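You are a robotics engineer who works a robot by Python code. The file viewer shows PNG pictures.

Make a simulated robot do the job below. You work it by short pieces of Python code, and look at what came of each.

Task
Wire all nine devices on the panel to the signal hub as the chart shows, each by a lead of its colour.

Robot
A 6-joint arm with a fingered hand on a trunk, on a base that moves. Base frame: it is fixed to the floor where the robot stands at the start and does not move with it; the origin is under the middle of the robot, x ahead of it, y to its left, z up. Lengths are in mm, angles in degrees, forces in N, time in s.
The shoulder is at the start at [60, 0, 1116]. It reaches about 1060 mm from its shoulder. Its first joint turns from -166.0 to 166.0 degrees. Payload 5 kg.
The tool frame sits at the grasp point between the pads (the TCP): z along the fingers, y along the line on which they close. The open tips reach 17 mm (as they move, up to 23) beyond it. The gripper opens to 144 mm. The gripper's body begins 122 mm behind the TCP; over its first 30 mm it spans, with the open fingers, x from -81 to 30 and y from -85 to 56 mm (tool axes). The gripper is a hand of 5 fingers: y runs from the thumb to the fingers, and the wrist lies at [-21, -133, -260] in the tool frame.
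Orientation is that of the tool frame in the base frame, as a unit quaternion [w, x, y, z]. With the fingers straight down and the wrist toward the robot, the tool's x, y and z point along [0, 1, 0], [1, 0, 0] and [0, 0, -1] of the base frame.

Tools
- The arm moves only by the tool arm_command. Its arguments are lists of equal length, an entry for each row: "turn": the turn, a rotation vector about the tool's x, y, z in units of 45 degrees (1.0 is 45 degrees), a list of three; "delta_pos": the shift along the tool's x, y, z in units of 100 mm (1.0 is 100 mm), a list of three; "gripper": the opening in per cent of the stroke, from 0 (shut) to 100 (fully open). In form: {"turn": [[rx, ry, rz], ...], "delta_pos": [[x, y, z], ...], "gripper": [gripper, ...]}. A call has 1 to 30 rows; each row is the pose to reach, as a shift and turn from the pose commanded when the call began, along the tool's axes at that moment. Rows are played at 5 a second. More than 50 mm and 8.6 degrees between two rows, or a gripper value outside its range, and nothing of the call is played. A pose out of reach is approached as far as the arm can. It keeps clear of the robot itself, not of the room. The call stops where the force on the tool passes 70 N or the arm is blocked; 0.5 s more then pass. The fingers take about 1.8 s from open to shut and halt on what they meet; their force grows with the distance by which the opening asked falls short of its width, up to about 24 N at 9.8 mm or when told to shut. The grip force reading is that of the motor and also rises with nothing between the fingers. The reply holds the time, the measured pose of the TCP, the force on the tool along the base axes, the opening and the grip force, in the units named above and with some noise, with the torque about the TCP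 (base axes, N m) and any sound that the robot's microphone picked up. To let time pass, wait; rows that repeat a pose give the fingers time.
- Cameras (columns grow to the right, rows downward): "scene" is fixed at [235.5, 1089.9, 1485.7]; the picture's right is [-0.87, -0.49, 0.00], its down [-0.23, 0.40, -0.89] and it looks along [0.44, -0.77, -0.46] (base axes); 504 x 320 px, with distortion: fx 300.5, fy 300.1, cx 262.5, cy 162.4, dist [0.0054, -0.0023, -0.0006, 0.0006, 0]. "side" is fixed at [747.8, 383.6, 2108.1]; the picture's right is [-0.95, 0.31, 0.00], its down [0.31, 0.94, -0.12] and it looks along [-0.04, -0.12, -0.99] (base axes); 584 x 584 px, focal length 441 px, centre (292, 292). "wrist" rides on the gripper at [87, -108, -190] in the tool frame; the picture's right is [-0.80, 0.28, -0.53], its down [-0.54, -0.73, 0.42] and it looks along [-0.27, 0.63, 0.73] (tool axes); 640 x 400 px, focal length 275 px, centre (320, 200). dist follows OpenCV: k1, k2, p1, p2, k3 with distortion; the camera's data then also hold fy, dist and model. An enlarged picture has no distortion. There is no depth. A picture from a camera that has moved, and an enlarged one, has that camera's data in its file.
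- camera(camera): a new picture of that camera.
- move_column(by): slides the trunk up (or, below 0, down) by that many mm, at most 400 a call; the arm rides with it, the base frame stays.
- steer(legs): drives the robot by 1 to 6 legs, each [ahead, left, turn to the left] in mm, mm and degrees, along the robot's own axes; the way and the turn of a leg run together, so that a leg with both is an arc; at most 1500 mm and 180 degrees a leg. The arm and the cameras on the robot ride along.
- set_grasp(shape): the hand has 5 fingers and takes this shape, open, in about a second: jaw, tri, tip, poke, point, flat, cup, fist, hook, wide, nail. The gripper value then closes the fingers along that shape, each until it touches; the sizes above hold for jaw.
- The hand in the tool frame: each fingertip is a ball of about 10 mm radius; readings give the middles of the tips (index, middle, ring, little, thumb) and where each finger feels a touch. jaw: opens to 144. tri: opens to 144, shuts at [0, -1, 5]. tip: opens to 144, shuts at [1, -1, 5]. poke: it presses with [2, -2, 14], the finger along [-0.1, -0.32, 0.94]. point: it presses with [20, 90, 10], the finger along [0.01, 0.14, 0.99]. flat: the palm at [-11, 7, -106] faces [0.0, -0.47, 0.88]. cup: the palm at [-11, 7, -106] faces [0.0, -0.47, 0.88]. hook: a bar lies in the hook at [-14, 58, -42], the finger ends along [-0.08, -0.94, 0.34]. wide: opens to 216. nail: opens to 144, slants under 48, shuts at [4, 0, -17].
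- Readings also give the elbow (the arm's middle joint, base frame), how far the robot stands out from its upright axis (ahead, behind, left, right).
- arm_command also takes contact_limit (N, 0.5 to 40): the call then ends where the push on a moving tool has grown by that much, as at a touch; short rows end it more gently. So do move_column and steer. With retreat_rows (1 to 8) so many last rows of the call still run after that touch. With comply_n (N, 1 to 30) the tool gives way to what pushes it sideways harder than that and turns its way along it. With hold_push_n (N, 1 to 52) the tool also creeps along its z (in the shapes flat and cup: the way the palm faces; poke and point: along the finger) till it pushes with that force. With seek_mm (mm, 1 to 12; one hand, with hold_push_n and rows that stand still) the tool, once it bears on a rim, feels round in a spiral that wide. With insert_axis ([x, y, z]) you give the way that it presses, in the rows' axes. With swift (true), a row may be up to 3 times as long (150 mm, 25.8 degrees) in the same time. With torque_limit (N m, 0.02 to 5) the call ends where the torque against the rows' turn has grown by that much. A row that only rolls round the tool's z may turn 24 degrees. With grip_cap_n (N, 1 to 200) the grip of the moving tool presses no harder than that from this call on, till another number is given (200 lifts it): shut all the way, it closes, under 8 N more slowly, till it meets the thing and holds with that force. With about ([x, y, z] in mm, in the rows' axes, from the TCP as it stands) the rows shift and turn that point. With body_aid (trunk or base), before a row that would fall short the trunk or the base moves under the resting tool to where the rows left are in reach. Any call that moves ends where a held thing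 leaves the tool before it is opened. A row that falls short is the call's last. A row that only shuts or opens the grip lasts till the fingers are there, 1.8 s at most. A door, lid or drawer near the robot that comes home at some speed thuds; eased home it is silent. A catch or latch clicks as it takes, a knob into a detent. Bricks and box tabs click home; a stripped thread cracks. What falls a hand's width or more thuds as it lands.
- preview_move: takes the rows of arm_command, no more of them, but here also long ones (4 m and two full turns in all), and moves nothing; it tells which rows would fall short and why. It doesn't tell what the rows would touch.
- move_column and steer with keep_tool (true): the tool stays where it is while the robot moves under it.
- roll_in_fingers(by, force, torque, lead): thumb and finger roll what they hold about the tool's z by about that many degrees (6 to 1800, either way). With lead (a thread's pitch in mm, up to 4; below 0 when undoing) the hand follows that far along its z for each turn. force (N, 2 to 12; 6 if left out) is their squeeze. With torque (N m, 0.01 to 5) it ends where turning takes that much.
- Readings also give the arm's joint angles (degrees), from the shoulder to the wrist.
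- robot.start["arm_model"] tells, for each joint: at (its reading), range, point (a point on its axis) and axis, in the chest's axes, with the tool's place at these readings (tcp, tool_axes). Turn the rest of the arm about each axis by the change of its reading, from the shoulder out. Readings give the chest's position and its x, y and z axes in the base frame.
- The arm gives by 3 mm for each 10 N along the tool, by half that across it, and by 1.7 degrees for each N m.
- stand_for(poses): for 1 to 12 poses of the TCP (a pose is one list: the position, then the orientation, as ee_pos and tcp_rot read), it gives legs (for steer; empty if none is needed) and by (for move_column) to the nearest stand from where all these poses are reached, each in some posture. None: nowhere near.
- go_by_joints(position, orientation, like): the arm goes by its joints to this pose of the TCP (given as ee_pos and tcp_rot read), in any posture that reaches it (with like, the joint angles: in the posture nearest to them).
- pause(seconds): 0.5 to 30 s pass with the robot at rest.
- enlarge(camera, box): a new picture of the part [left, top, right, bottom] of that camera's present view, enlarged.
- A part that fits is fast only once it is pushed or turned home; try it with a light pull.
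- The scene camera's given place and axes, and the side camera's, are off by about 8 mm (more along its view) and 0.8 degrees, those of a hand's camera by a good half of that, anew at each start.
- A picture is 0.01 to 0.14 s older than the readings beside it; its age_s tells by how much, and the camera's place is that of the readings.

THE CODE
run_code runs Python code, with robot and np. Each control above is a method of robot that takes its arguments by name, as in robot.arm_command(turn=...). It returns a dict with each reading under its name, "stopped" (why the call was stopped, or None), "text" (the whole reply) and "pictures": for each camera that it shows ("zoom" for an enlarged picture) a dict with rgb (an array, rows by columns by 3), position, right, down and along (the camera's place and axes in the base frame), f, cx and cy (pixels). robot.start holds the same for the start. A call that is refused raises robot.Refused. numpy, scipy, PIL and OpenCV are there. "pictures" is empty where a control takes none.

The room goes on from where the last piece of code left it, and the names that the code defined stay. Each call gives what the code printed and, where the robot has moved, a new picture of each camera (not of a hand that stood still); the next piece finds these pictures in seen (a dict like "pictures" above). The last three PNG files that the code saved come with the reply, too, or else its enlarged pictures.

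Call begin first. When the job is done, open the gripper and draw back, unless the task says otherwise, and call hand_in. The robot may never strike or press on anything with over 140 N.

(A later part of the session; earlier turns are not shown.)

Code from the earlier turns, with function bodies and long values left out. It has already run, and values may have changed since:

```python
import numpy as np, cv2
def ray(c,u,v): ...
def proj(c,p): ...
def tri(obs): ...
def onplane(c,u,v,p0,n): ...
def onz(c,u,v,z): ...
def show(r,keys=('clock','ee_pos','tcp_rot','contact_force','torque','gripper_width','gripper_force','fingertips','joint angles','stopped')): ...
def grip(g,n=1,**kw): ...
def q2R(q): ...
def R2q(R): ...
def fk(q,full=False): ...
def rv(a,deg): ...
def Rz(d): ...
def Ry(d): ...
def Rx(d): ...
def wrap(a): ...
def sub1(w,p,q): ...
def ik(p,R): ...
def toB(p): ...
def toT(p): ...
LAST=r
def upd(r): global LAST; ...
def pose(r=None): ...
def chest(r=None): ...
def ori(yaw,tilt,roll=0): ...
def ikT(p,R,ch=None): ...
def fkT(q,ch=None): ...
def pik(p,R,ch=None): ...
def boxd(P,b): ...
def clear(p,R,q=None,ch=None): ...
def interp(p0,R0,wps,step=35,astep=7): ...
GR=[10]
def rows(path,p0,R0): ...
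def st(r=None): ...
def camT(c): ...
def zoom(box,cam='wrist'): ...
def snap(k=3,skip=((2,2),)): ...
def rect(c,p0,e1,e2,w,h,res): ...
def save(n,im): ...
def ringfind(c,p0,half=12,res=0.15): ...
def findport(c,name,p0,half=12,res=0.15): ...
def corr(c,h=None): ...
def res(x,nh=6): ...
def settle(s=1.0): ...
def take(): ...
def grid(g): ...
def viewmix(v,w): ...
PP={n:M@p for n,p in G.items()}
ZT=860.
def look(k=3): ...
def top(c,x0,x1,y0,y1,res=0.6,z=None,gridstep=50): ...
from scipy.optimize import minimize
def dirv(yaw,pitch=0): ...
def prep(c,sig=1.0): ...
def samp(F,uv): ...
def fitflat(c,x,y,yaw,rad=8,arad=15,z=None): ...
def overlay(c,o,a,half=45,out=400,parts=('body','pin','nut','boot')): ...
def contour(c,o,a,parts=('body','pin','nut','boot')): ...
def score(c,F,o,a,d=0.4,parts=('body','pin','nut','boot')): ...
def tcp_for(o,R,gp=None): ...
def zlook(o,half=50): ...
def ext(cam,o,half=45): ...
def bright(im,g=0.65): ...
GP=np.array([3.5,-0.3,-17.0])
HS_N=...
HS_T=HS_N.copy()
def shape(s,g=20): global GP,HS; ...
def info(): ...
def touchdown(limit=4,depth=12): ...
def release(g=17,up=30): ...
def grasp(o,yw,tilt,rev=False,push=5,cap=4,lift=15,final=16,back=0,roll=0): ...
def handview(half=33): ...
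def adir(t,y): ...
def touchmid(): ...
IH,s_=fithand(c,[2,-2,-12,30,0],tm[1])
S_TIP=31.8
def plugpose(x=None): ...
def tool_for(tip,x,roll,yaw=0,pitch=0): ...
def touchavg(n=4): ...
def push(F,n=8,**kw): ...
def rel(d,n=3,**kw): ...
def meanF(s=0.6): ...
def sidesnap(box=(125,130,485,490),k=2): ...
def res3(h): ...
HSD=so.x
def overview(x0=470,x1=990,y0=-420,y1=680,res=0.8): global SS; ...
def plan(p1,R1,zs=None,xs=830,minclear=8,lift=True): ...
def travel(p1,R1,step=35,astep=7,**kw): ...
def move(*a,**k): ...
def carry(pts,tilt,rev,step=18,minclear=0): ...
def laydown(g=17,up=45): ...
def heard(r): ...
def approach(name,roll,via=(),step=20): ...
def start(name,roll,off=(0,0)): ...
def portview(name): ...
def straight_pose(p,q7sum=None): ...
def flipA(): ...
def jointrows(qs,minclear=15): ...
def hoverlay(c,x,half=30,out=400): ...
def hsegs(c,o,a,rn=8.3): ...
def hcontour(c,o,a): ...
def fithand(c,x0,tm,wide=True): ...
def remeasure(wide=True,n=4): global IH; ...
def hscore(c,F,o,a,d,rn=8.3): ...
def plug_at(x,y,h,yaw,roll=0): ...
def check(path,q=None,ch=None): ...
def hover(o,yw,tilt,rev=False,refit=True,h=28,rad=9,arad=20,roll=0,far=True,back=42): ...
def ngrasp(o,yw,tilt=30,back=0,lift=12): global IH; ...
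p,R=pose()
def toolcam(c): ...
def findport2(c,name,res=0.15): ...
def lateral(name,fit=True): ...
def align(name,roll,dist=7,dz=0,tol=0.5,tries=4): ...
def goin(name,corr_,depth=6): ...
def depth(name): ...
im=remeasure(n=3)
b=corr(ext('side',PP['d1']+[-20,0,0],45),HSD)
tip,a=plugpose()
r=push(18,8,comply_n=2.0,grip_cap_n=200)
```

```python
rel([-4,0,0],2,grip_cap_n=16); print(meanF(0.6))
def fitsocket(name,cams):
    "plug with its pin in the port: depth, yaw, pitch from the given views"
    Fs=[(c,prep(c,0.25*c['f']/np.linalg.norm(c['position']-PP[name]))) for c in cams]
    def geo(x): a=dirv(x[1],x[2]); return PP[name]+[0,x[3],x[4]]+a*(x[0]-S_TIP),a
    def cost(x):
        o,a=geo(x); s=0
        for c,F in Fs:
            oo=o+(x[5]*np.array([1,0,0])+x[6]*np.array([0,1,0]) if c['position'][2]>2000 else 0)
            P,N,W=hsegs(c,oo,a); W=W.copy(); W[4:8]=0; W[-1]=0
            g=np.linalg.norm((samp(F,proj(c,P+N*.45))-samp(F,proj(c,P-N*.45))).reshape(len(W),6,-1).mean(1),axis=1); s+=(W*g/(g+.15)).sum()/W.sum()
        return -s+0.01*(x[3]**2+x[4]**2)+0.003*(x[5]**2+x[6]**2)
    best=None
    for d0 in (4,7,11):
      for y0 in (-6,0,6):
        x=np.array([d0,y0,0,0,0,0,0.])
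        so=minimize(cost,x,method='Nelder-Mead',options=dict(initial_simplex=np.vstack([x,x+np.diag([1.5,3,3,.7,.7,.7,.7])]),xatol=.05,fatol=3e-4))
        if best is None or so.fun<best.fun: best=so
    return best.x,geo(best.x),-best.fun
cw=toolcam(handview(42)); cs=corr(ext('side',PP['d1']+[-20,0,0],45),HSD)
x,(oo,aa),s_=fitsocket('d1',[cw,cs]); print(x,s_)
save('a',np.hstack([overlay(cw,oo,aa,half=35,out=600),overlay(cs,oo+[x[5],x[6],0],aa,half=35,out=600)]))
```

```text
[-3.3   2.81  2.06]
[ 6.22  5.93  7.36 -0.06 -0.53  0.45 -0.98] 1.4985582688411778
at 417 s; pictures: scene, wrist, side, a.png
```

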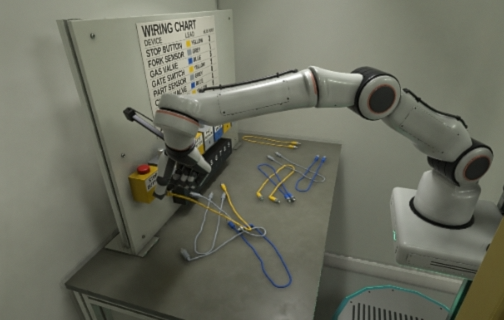

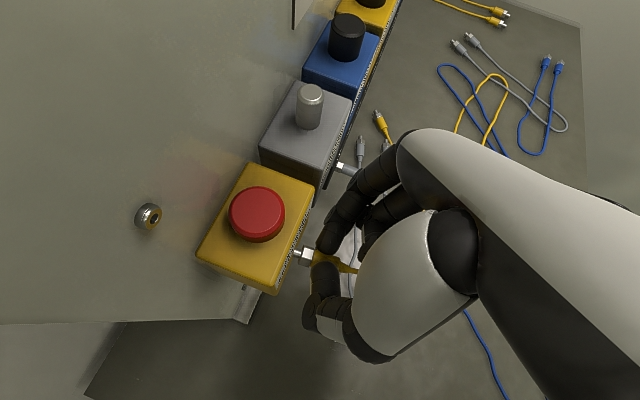

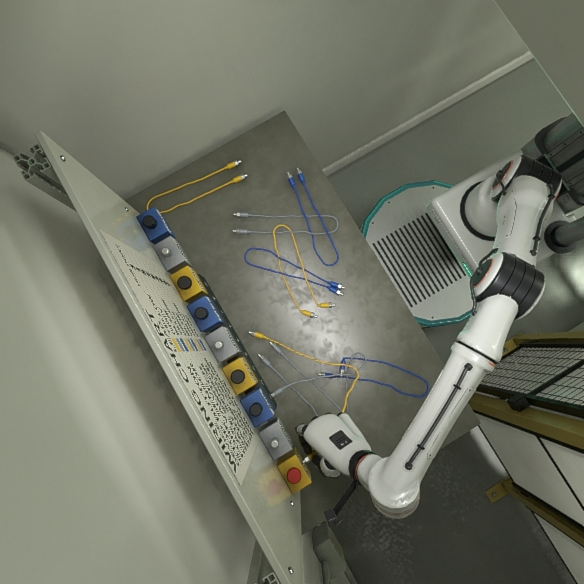

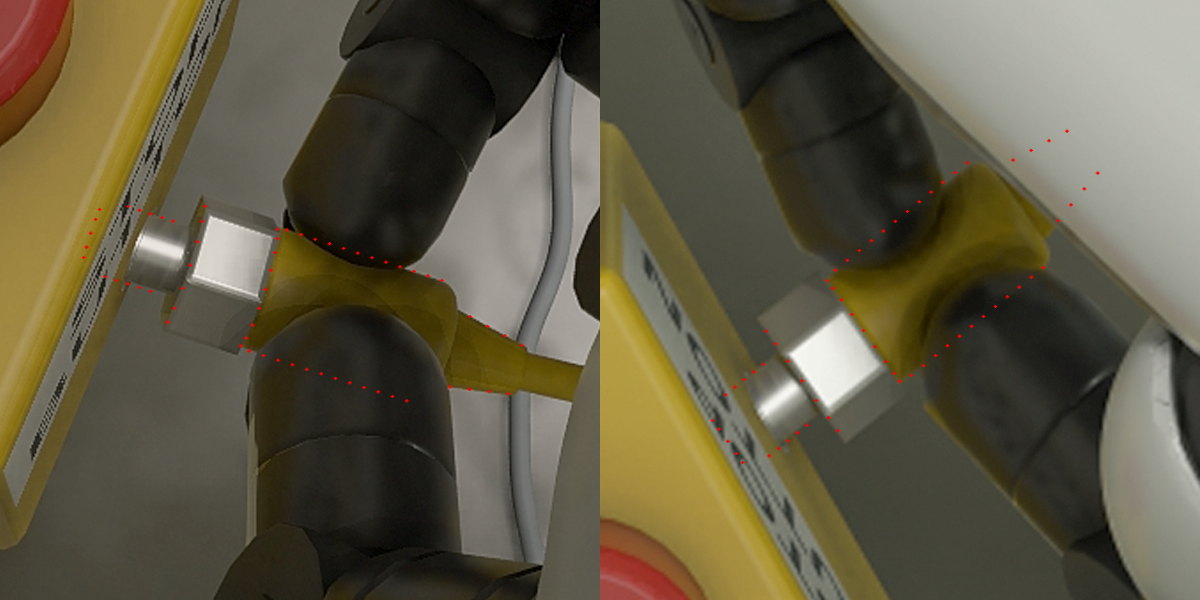

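```python
def lean(name):
    cw=toolcam(handview(42)); cs=corr(ext('side',PP[name]+[-20,0,0],45),HSD)
    x,(oo,aa),s_=fitsocket(name,[cw,cs]); print(' in socket: depth,yaw,pitch',x[:3],round(s_,2))
    return x,np.hstack([overlay(cw,oo,aa,half=35,out=400),overlay(cs,oo+[x[5],x[6],0],aa,half=35,out=400)])
rel([0.5,3.0,3.5],3); print(meanF(0.6)); x,im1=lean('d1')
r=push(17,8,grip_cap_n=200); print(depth('d1'),toT(r['contact_force']),heard(r),r['stopped']); info()
x,im2=lean('d1'); save('a',np.hstack([im1,im2]))
```

```text
[-5.08 -2.53 -1.8 ]
 in socket: depth,yaw,pitch [7.11 3.33 5.79] 1.45
[ 7.11 -0.88 -5.76] [-17.48  -5.52  -1.3 ] [] None
  w 3.7 gf 24.2 touch [[6.0, 5.1, -8.9], None, None, None, [2.7, -8.8, -10.4]] meanF [-14.1  -4.4  -1.7] snd []
 in socket: depth,yaw,pitch [ 6.4   1.47 -0.81] 1.31
at 420 s; pictures: scene, wrist, side, a.png
```

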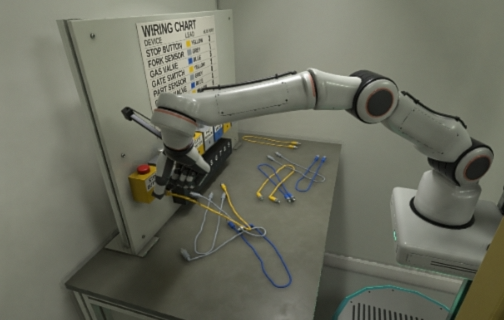

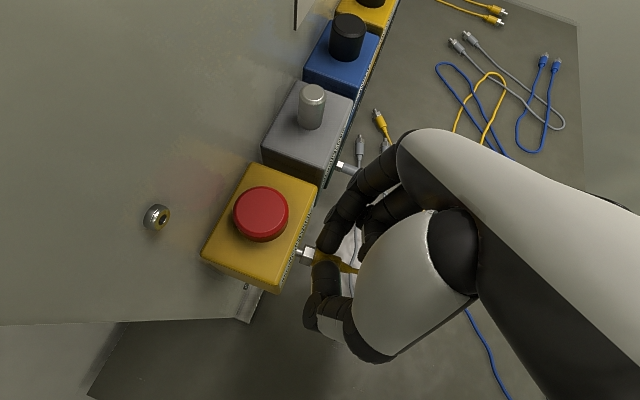

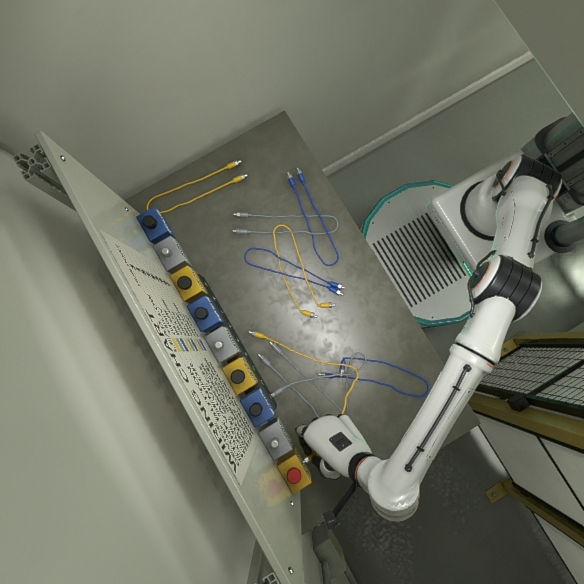

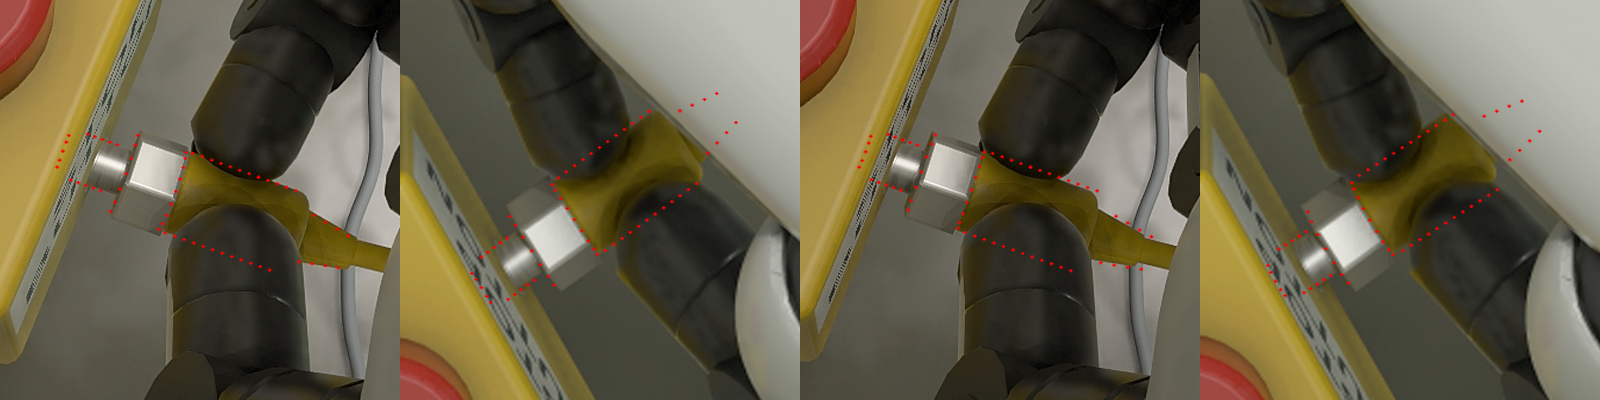

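```python
def unload(gain=0.22,n=4,tol=1.2,Fx=0):
    for i in range(n):
        F=meanF(0.6); F[0]-=Fx
        if np.linalg.norm(F)<tol: break
        rel(np.clip(F*gain,-4,4),2)
    print(' unloaded',F)
upd(grip(0,1,grip_cap_n=14)); unload(Fx=-1)
GR[0]=13; upd(grip(13,4)); settle(1); info()
x,im1=lean('d1'); save('a',im1)
```

```text
unloaded [-0.34  1.32  0.81]
  w 19.9 gf 0.1 touch None meanF [-0.3  0.2  0. ] snd []
 in socket: depth,yaw,pitch [8.04 1.83 2.31] 1.53
at 429 s; pictures: scene, wrist, side, a.png
```

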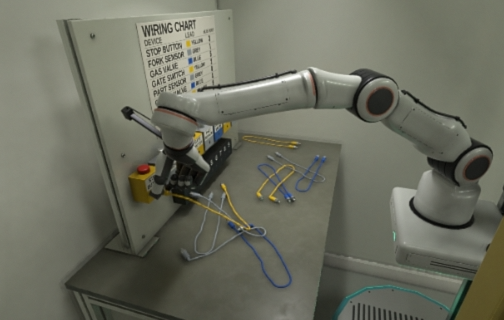

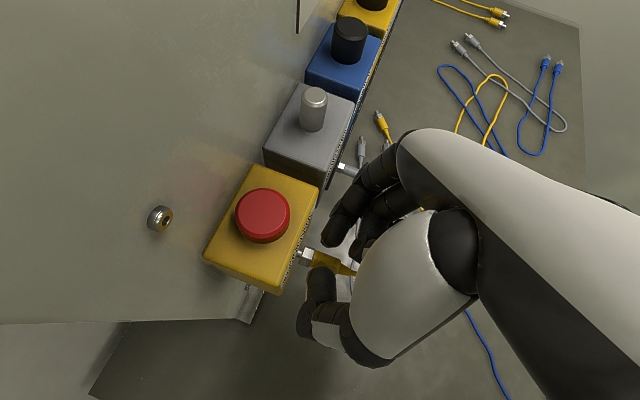

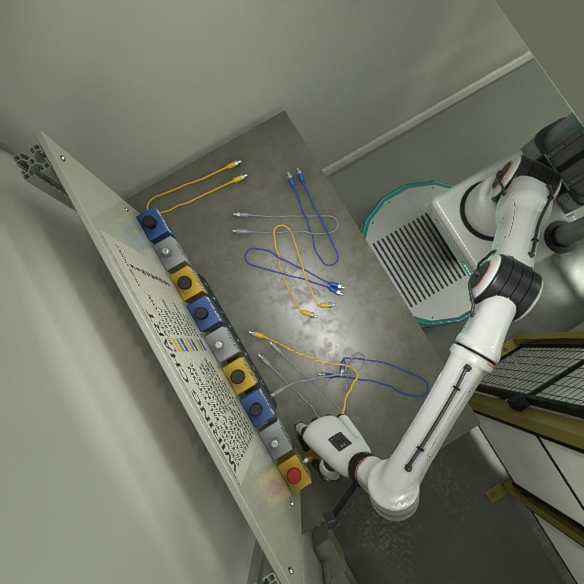

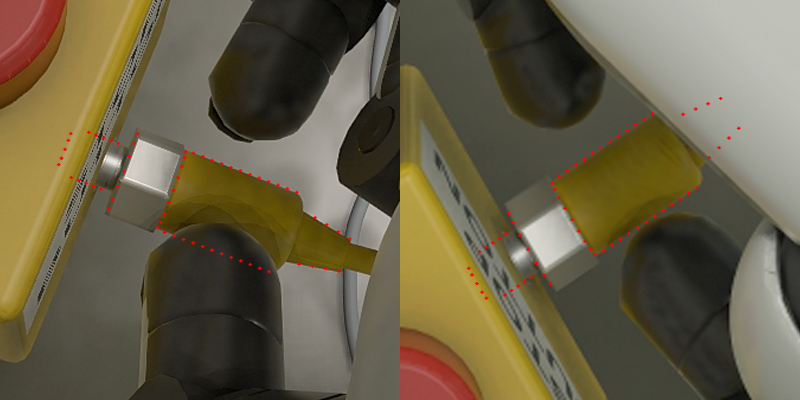

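```python
def regrip(name,dep,roll,tilt=30):
    global IH
    IH=np.array([3.2,-1.5,-16.5,tilt,0.])
    move([tool_for(PP[name]+[dep,0,-0.5],IH,roll)],step=3,astep=3,force=True); settle(0.8); print(depth(name))
    GR[0]=0; upd(grip(0,4,grip_cap_n=4)); unload(n=3,tol=1.0); upd(grip(0,2,grip_cap_n=12)); settle(0.5); info()
regrip('d1',8,15)
r=push(18,8,grip_cap_n=200); print(depth('d1'),toT(r['contact_force']),heard(r),r['stopped']); info()
x,im2=lean('d1'); save('a',im2)
```

```text
[ 8.29  1.19 -2.04]
 unloaded [-1.45 -0.35 -0.3 ]
  w 8.8 gf 12.0 touch [[5.2, 6.5, -15.9], None, None, None, [2.4, -7.6, -17.8]] meanF [-1.5  0.1 -0.2] snd []
[13.03  0.53  0.51] [-8.  -0.   1.3] ['heard: snap'] None
  w 9.0 gf 24.5 touch [[4.0, 8.6, -15.8], None, None, None, [0.9, -5.4, -19.8]] meanF [-12.8  -2.2   0. ] snd ['heard: snap']
 in socket: depth,yaw,pitch [10.16  2.54  1.22] 1.7
at 440 s; pictures: scene, wrist, side, a.png
```

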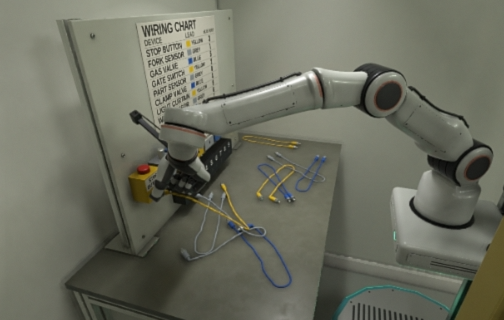

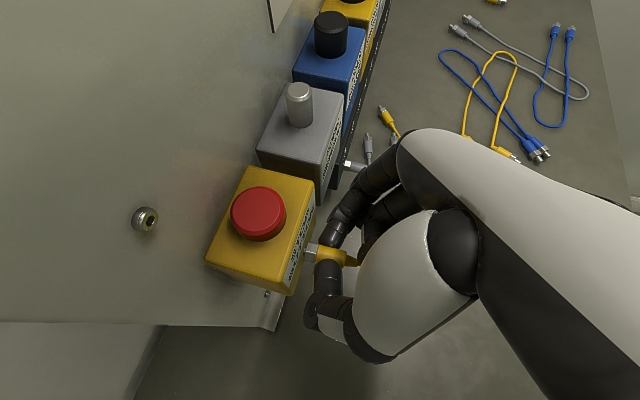

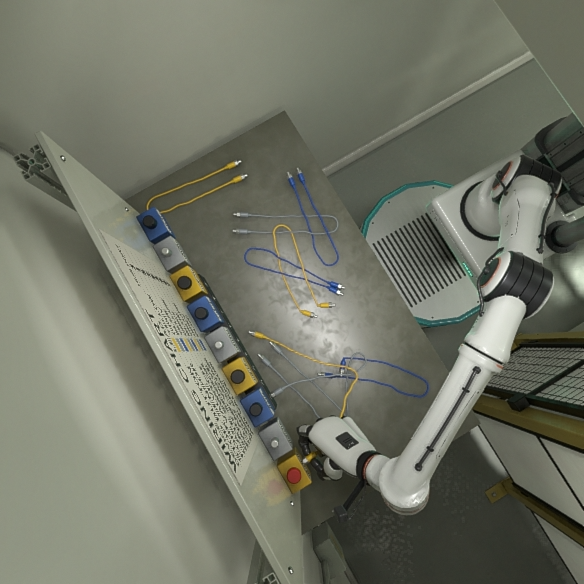

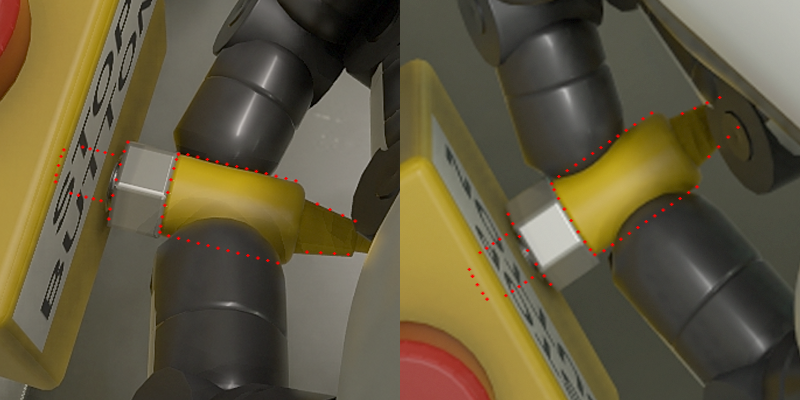

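```python
def finish(name,seat=True):
    if seat:
        r=push(16,6); print(' seat',depth(name),toT(r['contact_force']),heard(r))
    F=meanF(0.5); d0=depth(name)[0]; ok=False
    for i in range(6):
        rel([max(-4,min(-1.2,(F[0]-5)*0.25)),0,0],2); F=meanF(0.5)
        if F[0]>3.5: ok=True; break
        if depth(name)[0]<d0-5: break
    print(' pull',F,'moved',round(depth(name)[0]-d0,1),'FAST' if ok else 'LOOSE')
    if not ok: return False
    rel([F[0]*0.25,0,0],1)
    GR[0]=15; upd(grip(15,3,grip_cap_n=10))
    p,R=pose(); r=move([(p-R[:,2]*28,R)],step=6,force=True,contact_limit=8)
    if r['stopped']: print('retreat stopped',r['stopped'],r.get('touch')); return False
    p,R=pose(); move([(p+[-50,0,35],R)],step=20,minclear=-5); return True
print(finish('d1'))
travel([760,-150,1100],ori(0,20)); settle(1)
save('a',overview())
```

```text
seat [12.66 -0.87 -3.86] [-20.02  -4.94  -0.7 ] []
 pull [4.71 0.11 0.04] moved -1.0 FAST
True
at 456 s; pictures: scene, wrist, side, a.png
```

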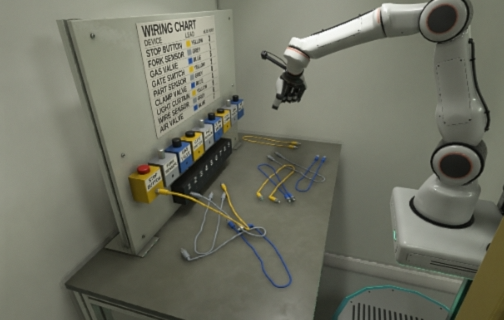

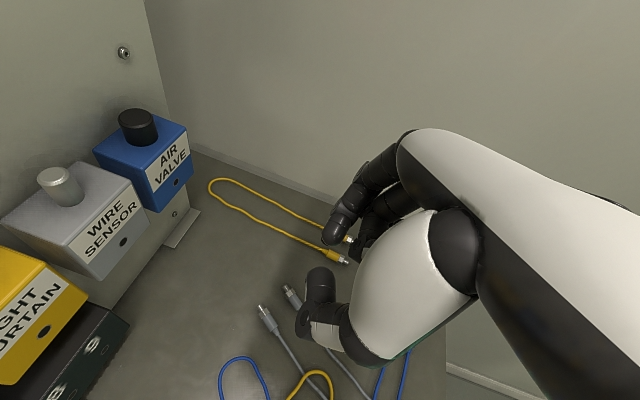

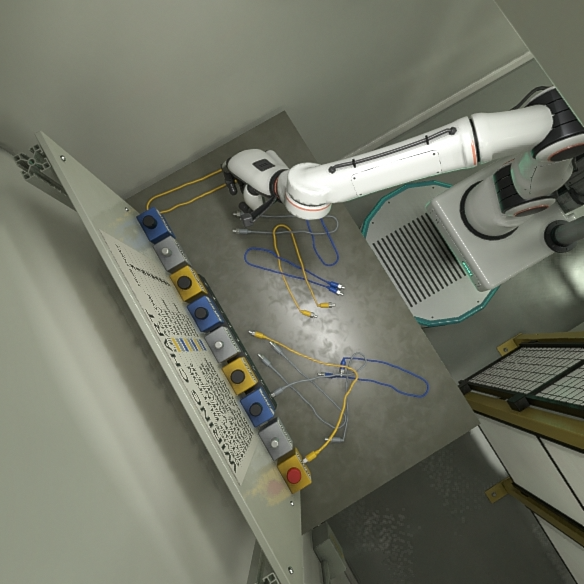

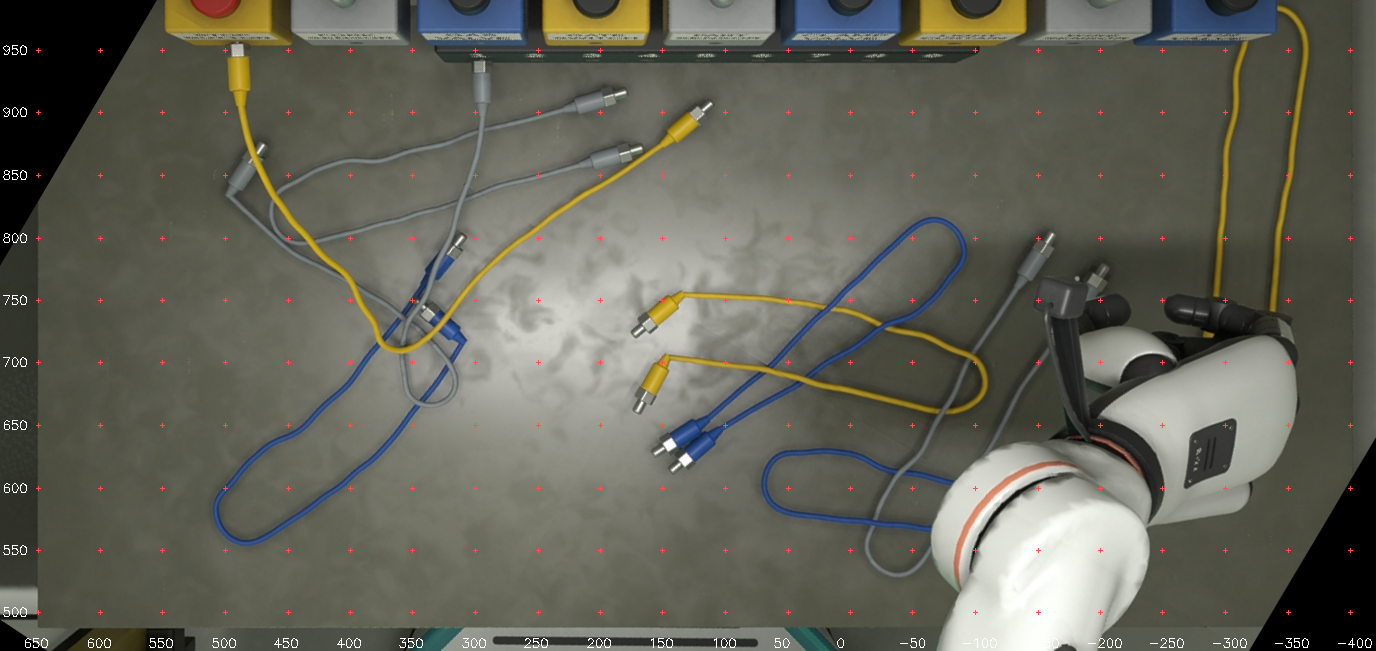

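```python
def sfit(x,y,yaw,rad=8,arad=15):
    o,yw,s_=fitflat(SS,x,y,yaw,rad,arad); print('sfit',o,round(yw,1),round(s_,2)); return o,yw
o,yw=sfit(890,133,-48)
shape('tip',20)
R=ori(-30,36); print(clear(tcp_for([o[0],o[1],ZT+14],R),R),pik(tcp_for([o[0],o[1],ZT+14],R),R))
_,_,_=hover(o,-30,36,refit=False)
c=zlook(o); o,yw,s_=fitflat(c,o[0],o[1],yw,6,10); print(o,yw,s_); im1=overlay(c,o,dirv(yw))
move([(tcp_for(o+[0,0,28],R),R)],step=12,minclear=-3)
ok=grasp(o,-31,36,final=0,lift=8,push=5); print(ok)
p,R=pose()
save('a',np.hstack([im1,cv2.resize(bright(zlook(p+R@[0,0,10],45)['rgb']),(640,400))]))
```

```text
sfit [888.09 134.87 867.5 ] -49.1 0.83
(6.2, 'dev', 18) [([-16, 53, 74, -78, 85, 150], 22), ([-16, 53, 74, 151, -85, 19], 13)]
[888.6  134.24 867.5 ] -50.32683391877893 1.1748473348392952
pinch centre [887.37 134.71 874.37] err [-1.3  -0.23] [None, None, None, None, [-7.6, -27.4, 16.9]]
  w 6.6 gf 3.7 touch [[1.4, 4.3, 8.7], None, None, None, [-3.8, -16.1, 13.0]] meanF [0.4 1.2 4.3] snd []
  w 4.7 gf 3.3 touch [[-1.2, 1.6, 10.6], None, None, None, [-2.6, -6.4, 8.5]] meanF None snd []
Traceback (most recent call last):
  File "code75", line 10, in <module>
    ok=grasp(o,-31,36,final=0,lift=8,push=5); print(ok)
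  File "code35", line 22, in grasp
    if f<=final: upd(grip(0,2,grip_cap_n=f))
                     ~~~~^^^^^^^^^^^^^^^^^^
  File "code5", line 5, in grip
    return robot.arm_command(turn=[[0,0,0]]*n,delta_pos=[[0,0,0]]*n,gripper=[g]*n,**kw)
           ~~~~~~~~~~~~~~~~~^^^^^^^^^^^^^^^^^^^^^^^^^^^^^^^^^^^^^^^^^^^^^^^^^^^^^^^^^^^
Refused: 0 is not a number from 1 to 200
at 474 s; pictures: scene, wrist, side, 755_zoom.png, 756_zoom.png
```

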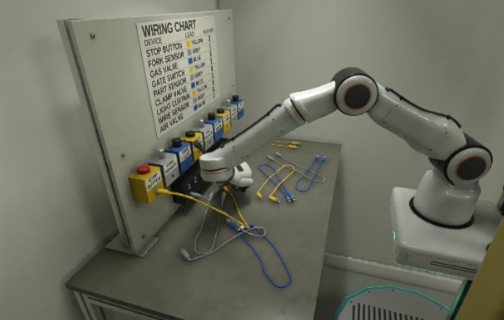

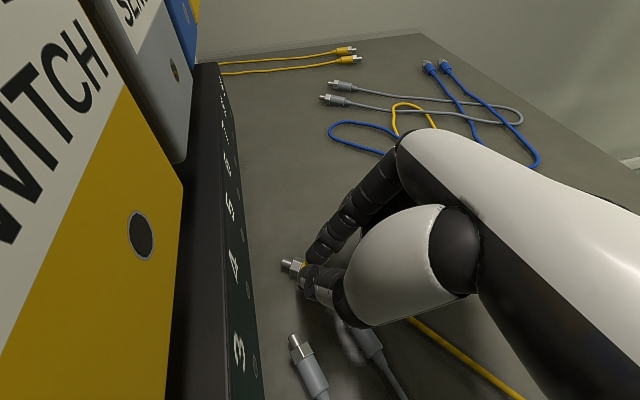

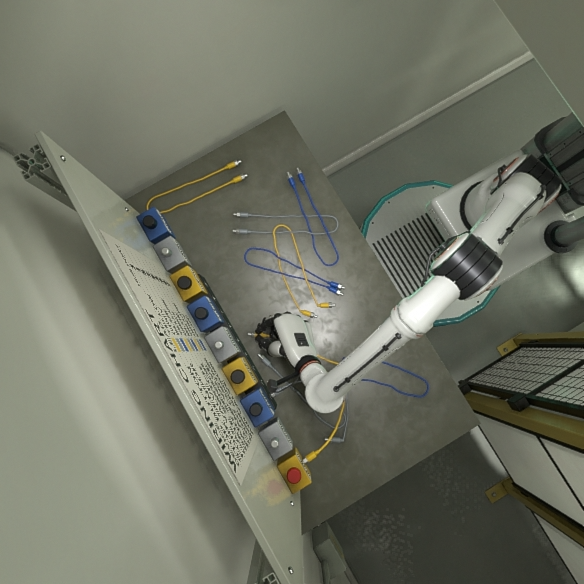

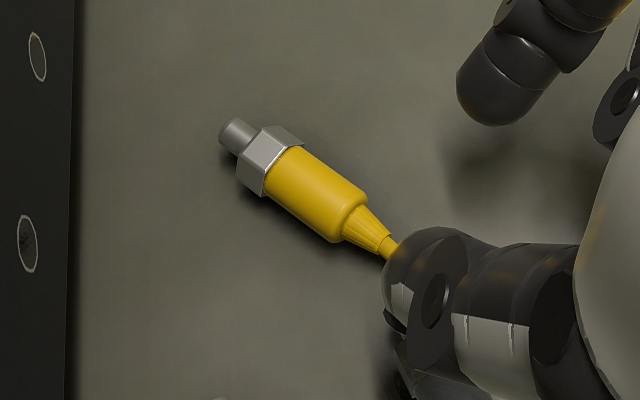

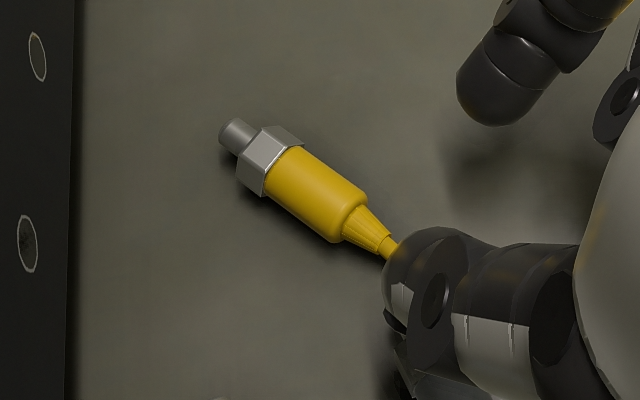

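```python
carry([(860,138,21,-28),(820,150,21,-15)],36,False,step=12,minclear=-3)
q=laydown(20,40)
travel([770,60,960],ori(20,15)); v=look()
save('a',top(v,650,950,0,450,0.5))
```

```text
STOPPED stopped in row 7: the held thing left the tool; the commanded pose is now the measured one
  w 0.1 gf 3.8 touch None meanF None snd []
laid at [825.67 151.63 873.48]
at 485 s; pictures: scene, wrist, side, a.png
```

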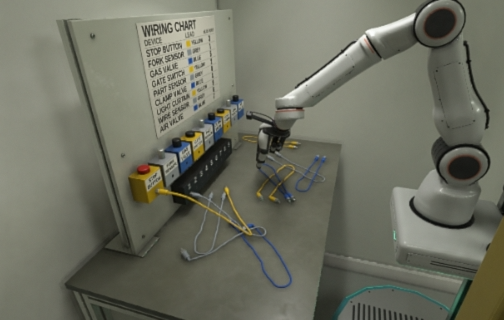

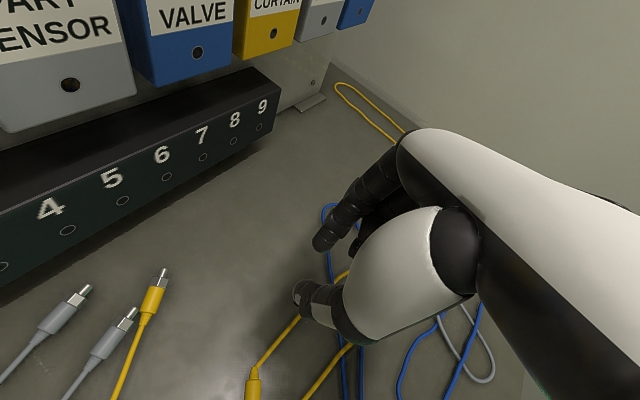

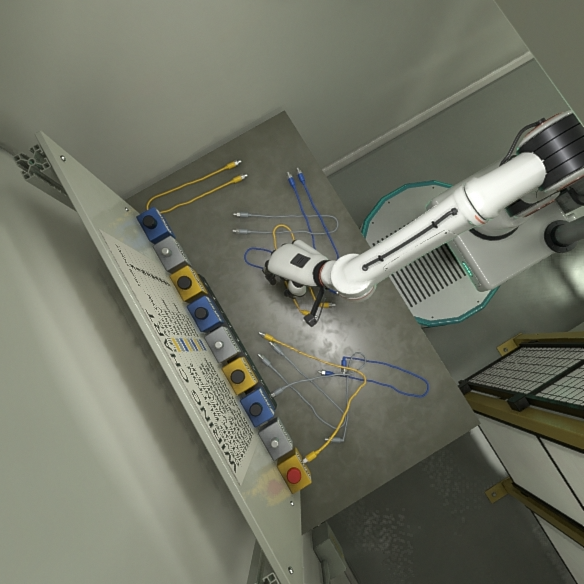

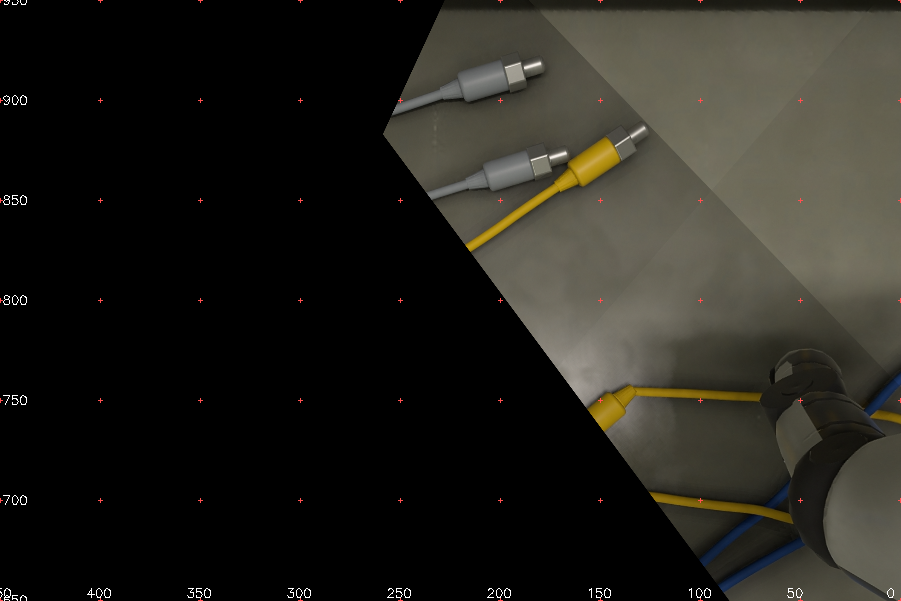

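```python
HS_T[8]=[-42,45,-62,13]; HS_T[10]=[-68,40,-70,13]; HS_N[8]=HS_T[8]; HS_N[10]=HS_T[10]
def grasp(o,yw,tilt,rev=False,push=5,cap=4,lift=12,final=8,back=0,roll=0):
    R=ori(yw+180*rev,tilt,roll); o=o-back*dirv(yw)
    move([(tcp_for([o[0],o[1],ZT+36],R),R)],step=12,minclear=-3); settle(0.5)
    move([(tcp_for([o[0],o[1],ZT+22],R),R)],step=3,force=True,contact_limit=4); settle(0.5)
    r=move([(tcp_for([o[0],o[1],ZT+7],R),R)],step=1.5,contact_limit=3,force=True)
    settle(0.5); p,Rm=pose(); pc=p+Rm@GP; print('pinch centre',pc,'err',(Rz(-yw)@(pc-o))[:2],LAST.get('touch'))
    if pc[2]>ZT+16: print('TOO HIGH'); return False
    GR[0]=0
    r=upd(grip(0,5,grip_cap_n=cap,hold_push_n=push,insert_axis=(Rm.T@[0,0,-1]).tolist()))
    p,Rm=pose(); move([(p+[0,0,lift],R)],step=4,force=True)
    if final>cap: upd(grip(0,2,grip_cap_n=final))
    settle(0.6); info()
    t=LAST.get('touch'); return bool(t and t[0] and t[4] and t[0][1]-t[4][1]>9.5)
o,yw,s_=fitflat(v,869,153,-57,5,10); print(o,yw,s_)
R=ori(100,-6); p=tcp_for([o[0],o[1],ZT+13],R); print(clear(p,R),pik(p,R))
GR[0]=17
travel(tcp_for([o[0]-20,o[1],ZT+60],R),R,xs=850)
ok=grasp(o,-80,-6,rev=True); print(ok); st()
p,R=pose()
save('a',cv2.resize(bright(zlook(p+R@[0,0,10],45)['rgb']),(640,400)))
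```

```text
[868.82 153.77 867.5 ] -55.70119144918097 1.215547853189966
(1.8, 'hub', 8) [([3, 35, 97, 13, 13, -33], 50), ([3, 35, 97, -160, -13, 153], 4)]
pinch centre [869.11 153.69 874.12] err [0.12 0.27] None
  w 7.4 gf 8.3 touch [[-0.6, 7.1, 8.9], None, None, None, [1.8, -5.9, 7.2]] meanF [ 0.1 -0.1 -0.1] snd []
True
t 499.6 p [871.  155.2 886.7] F [ 0.3 -0.1  0.4] w 7.4 gf 8.3 q [2, 34, 0, 97, 12, 14, -32]
at 500 s; pictures: scene, wrist, side, a.png
```

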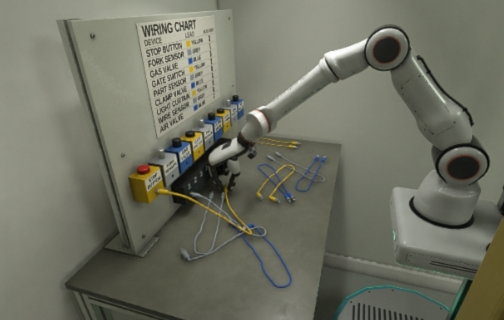

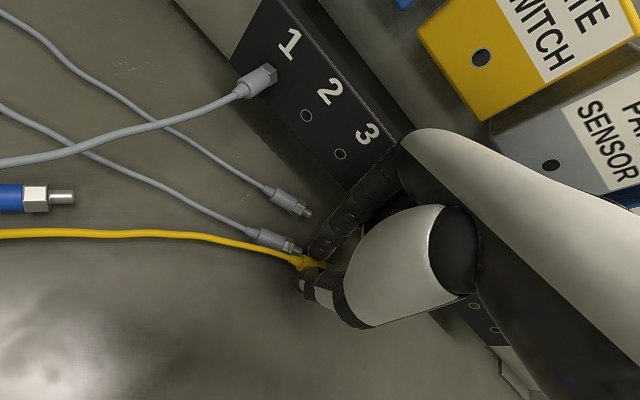

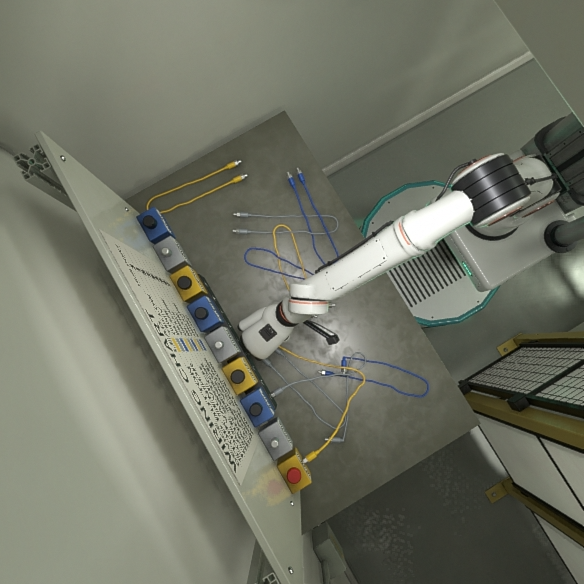

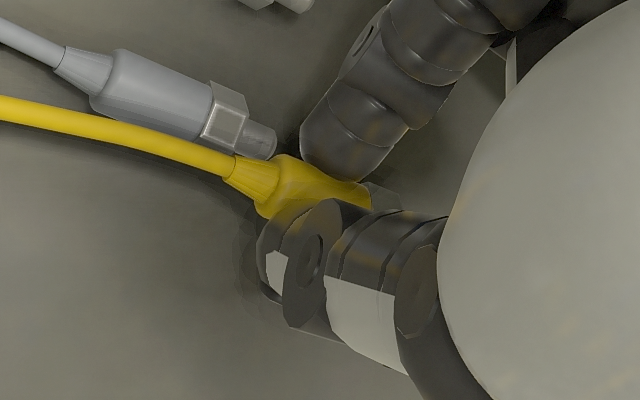

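```python
def carry(pts,tilt,rev,step=18,minclear=0):
    "pts: (x,y,height above table,plug yaw[,tilt])"
    wps=[]
    for P in pts:
        x,y,h,yw_=P[:4]; R=ori(yw_+180*rev,P[4] if len(P)>4 else tilt); wps.append((tcp_for([x,y,ZT+h],R),R))
    r=move(wps,step=step,astep=6,minclear=minclear); info(); return r
carry([(850,150,50,-80),(780,150,100,-65),(640,200,100,-50),(590,250,70,-25),(615,250,35,-20),(618,250,24,-20)],-6,True,minclear=-1)
q=laydown(); st()
travel([760,-150,1100],ori(100,10)); settle(1)
save('a',overview(470,990,-100,680,0.7))
```

```text
STOPPED stopped in row 4: the held thing left the tool; the commanded pose is now the measured one
  w 0.1 gf 5.9 touch None meanF None snd []
laid at [841.98 148.07 889.83]
t 508.2 p [841.7 148.9 941.8] F [ 1.3  0.  -0.3] w 25.5 gf 0.2 q [3, 26, 0, 101, 10, 19, -34]
at 514 s; pictures: scene, wrist, side, a.png
```

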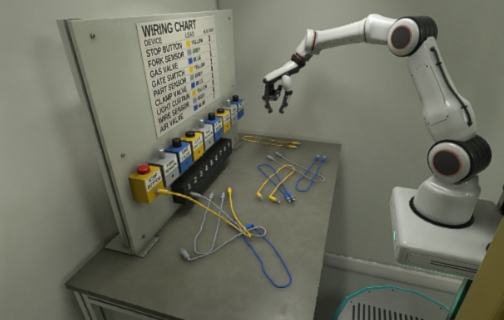

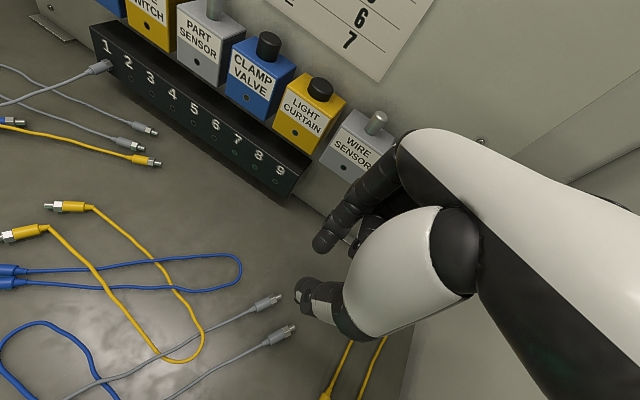

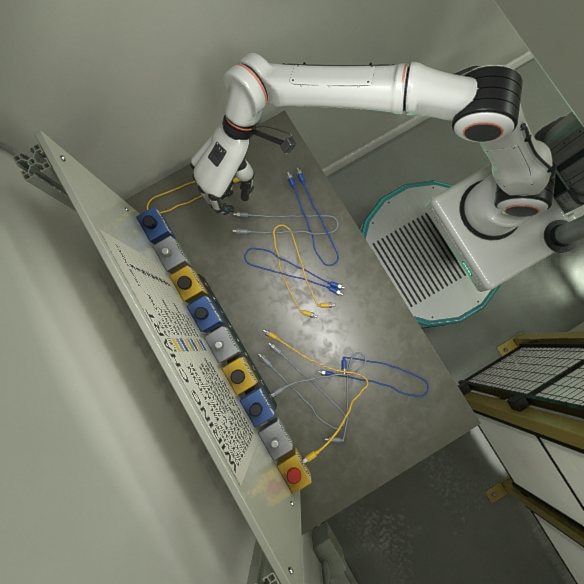

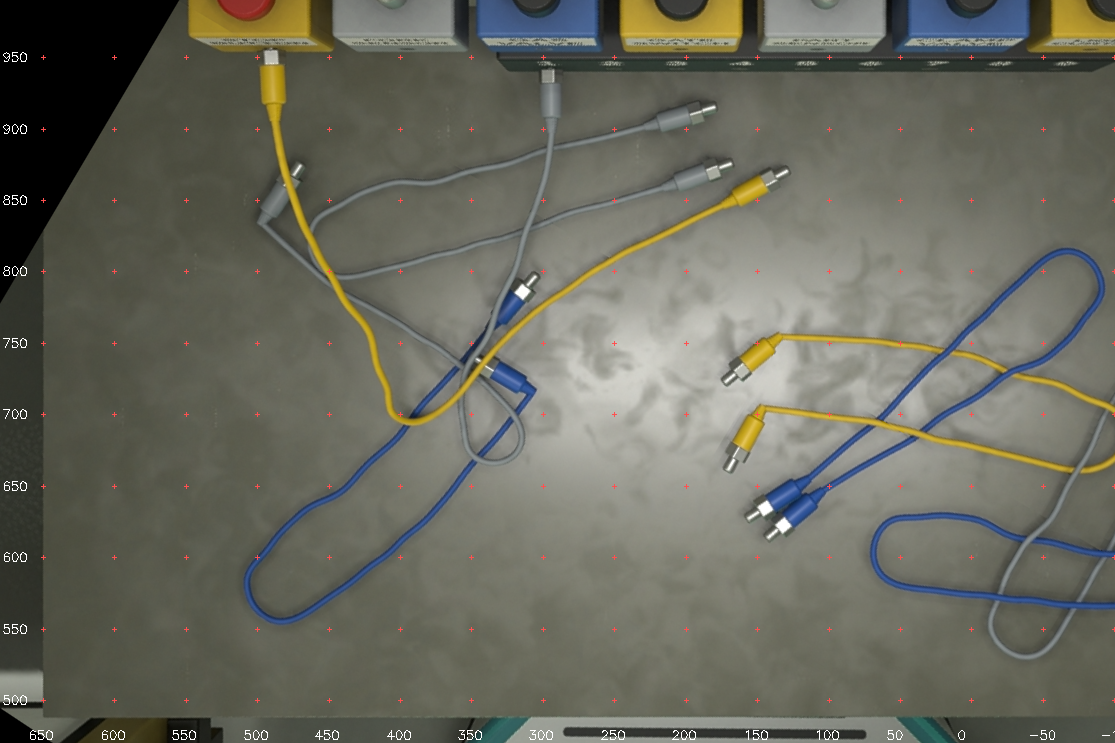

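```python
o,yw=sfit(858,152,-60)
o,yw,im1=hover(o,yw-6,0,rev=True,back=35)
R=ori(yw+175,0); p=tcp_for([o[0],o[1],ZT+13],R); print(clear(p,R),pik(p,R))
ok=grasp(o,yw-5,0,rev=True,final=6); print(ok); st()
p,R=pose()
save('a',np.hstack([im1,cv2.resize(bright(zlook(p+R@[0,0,10],45)['rgb']),(640,400))]))
```

```text
sfit [856.67 155.97 867.5 ] -61.3 0.83
Traceback (most recent call last):
  File "code62", line 14, in hover
    if far: travel(tcp_for(o-b+[0,0,55],R),R,xs=860)
            ~~~~~~^^^^^^^^^^^^^^^^^^^^^^^^^^^^^^^^^^
  File "code48", line 24, in travel
    _,wps,c=plan(p1,R1,**kw); return move(wps,step=step,astep=astep,minclear=-3)
                                     ~~~~^^^^^^^^^^^^^^^^^^^^^^^^^^^^^^^^^^^^^^^
  File "code48", line 36, in move
    with contextlib.redirect_stdout(f): r=_move(*a,**k)
                                          ~~~~~^^^^^^^^
  File "code10", line 41, in move
    if not force and (not c['ok'] or c['clear'][0]<minclear): raise RuntimeError(str(c))
                                                              ^^^^^^^^^^^^^^^^^^^^^^^^^^
RuntimeError: {'ok': True, 'margin': 58, 'jump': 4, 'q6': 35, 'clear': (-10.0, 'dev', 10), 'q': array([ 10.,  35.,   0.,  89.,  32.,  35., -74.])}
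at 514 s; pictures: none, as the robot has not moved
```

```python
o,yw,im1=hover(o,yw-6,0,rev=True,back=0,h=20,refit=False)
c=zlook(o); o,yw,s_=fitflat(c,o[0],o[1],-61,3,5); print(o,yw,s_); im1=overlay(c,o,dirv(yw))
R=ori(yw+175,0); p=tcp_for([o[0],o[1],ZT+13],R); print(clear(p,R),pik(p,R))
ok=grasp(o,yw-5,0,rev=True,final=6); print(ok); st()
p,R=pose()
save('a',np.hstack([im1,cv2.resize(bright(zlook(p+R@[0,0,10],45)['rgb']),(640,400))]))
```

```text
[855.89 156.27 867.5 ] -60.181504931702804 0.910638244309719
(0.4, 'hub', 10) [([8, 37, 94, 42, 30, -82], 53), ([8, 37, 94, -123, -30, 113], 41)]
pinch centre [856.38 157.58 877.  ] err [-0.98  0.99] None
TOO HIGH
False
t 526.0 p [857.3 158.  882. ] F [-0.3 -0.2 -0.9] w 25.0 gf 0.1 q [8, 36, 0, 94, 41, 30, -82]
at 526 s; pictures: scene, wrist, side, a.png
```

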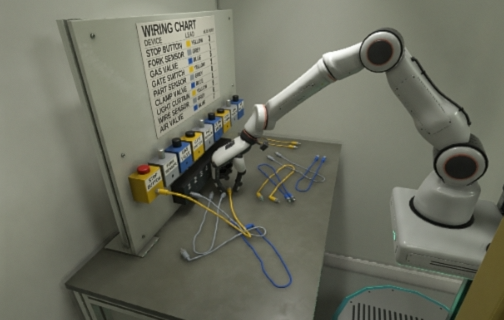

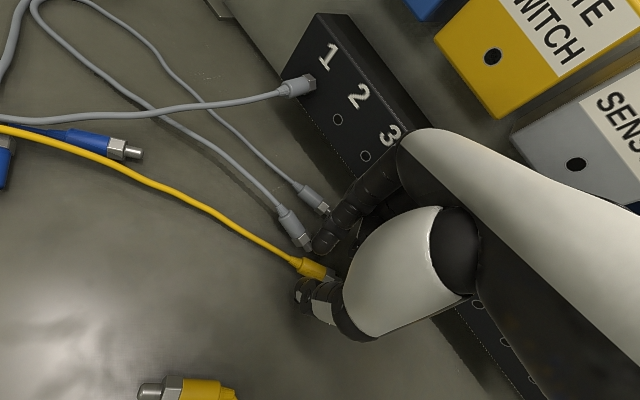

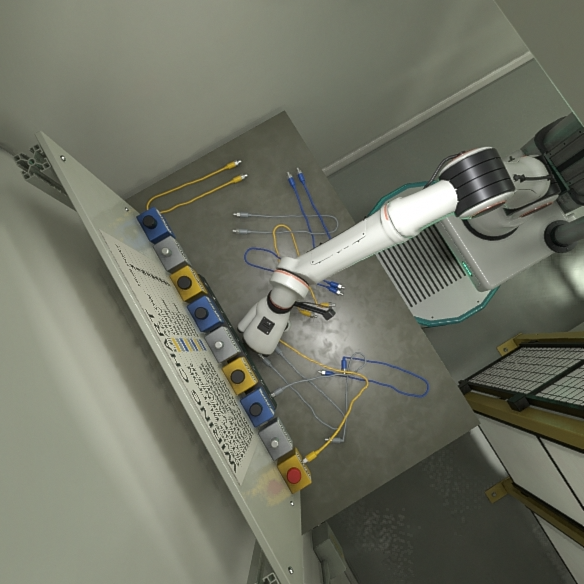

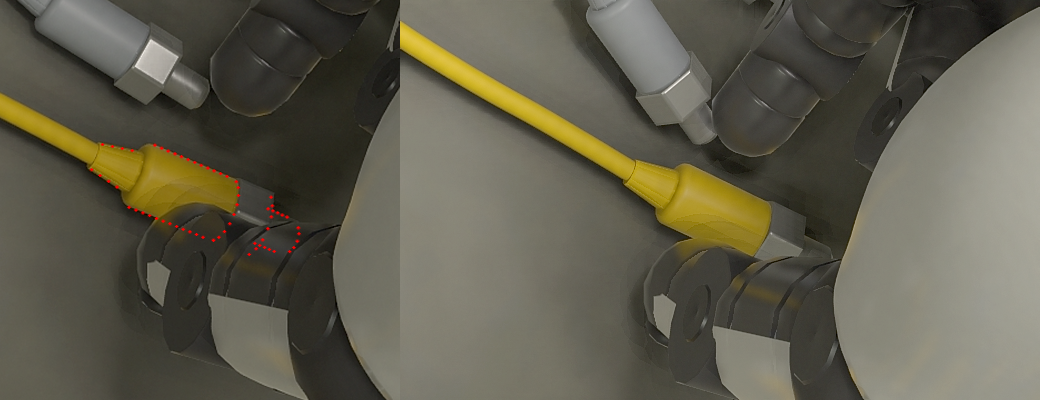

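```python
p,R=pose(); move([(p+[-1,-5,3],R)],force=True)
R=ori(yw+174,2); oo=o+dirv(yw)*3.5
move([(tcp_for([oo[0],oo[1],ZT+19],R),R)],step=3,force=True,contact_limit=4); settle(0.5)
def closetip(oo,R,final=6,lift=12):
    r=move([(tcp_for([oo[0],oo[1],ZT+7],R),R)],step=1.5,contact_limit=3,force=True)
    settle(0.5); p,Rm=pose(); pc=p+Rm@GP; print('pinch centre',pc,LAST.get('touch'))
    if pc[2]>ZT+16: print('TOO HIGH'); return False
    GR[0]=0; upd(grip(0,5,grip_cap_n=4,hold_push_n=5,insert_axis=(Rm.T@[0,0,-1]).tolist()))
    p,Rm=pose(); move([(p+[0,0,lift],R)],step=4,force=True); upd(grip(0,2,grip_cap_n=final)); settle(0.6); info()
    t=LAST.get('touch'); return bool(t and t[0] and t[4] and t[0][1]-t[4][1]>9.5)
print(closetip(oo,R))
p,R=pose(); save('a',cv2.resize(bright(zlook(p+R@[0,0,10],45)['rgb']),(640,400)))
```

```text
pinch centre [858.68 155.58 871.3 ] [[4.4, 24.9, 18.2], None, None, None, None]
  w 9.0 gf 2.7 touch [[-1.0, 5.9, 9.1], None, None, None, [2.0, -6.9, 8.3]] meanF [ 0.  -0.6 -0.3] snd []
True
at 536 s; pictures: scene, wrist, side, a.png
```

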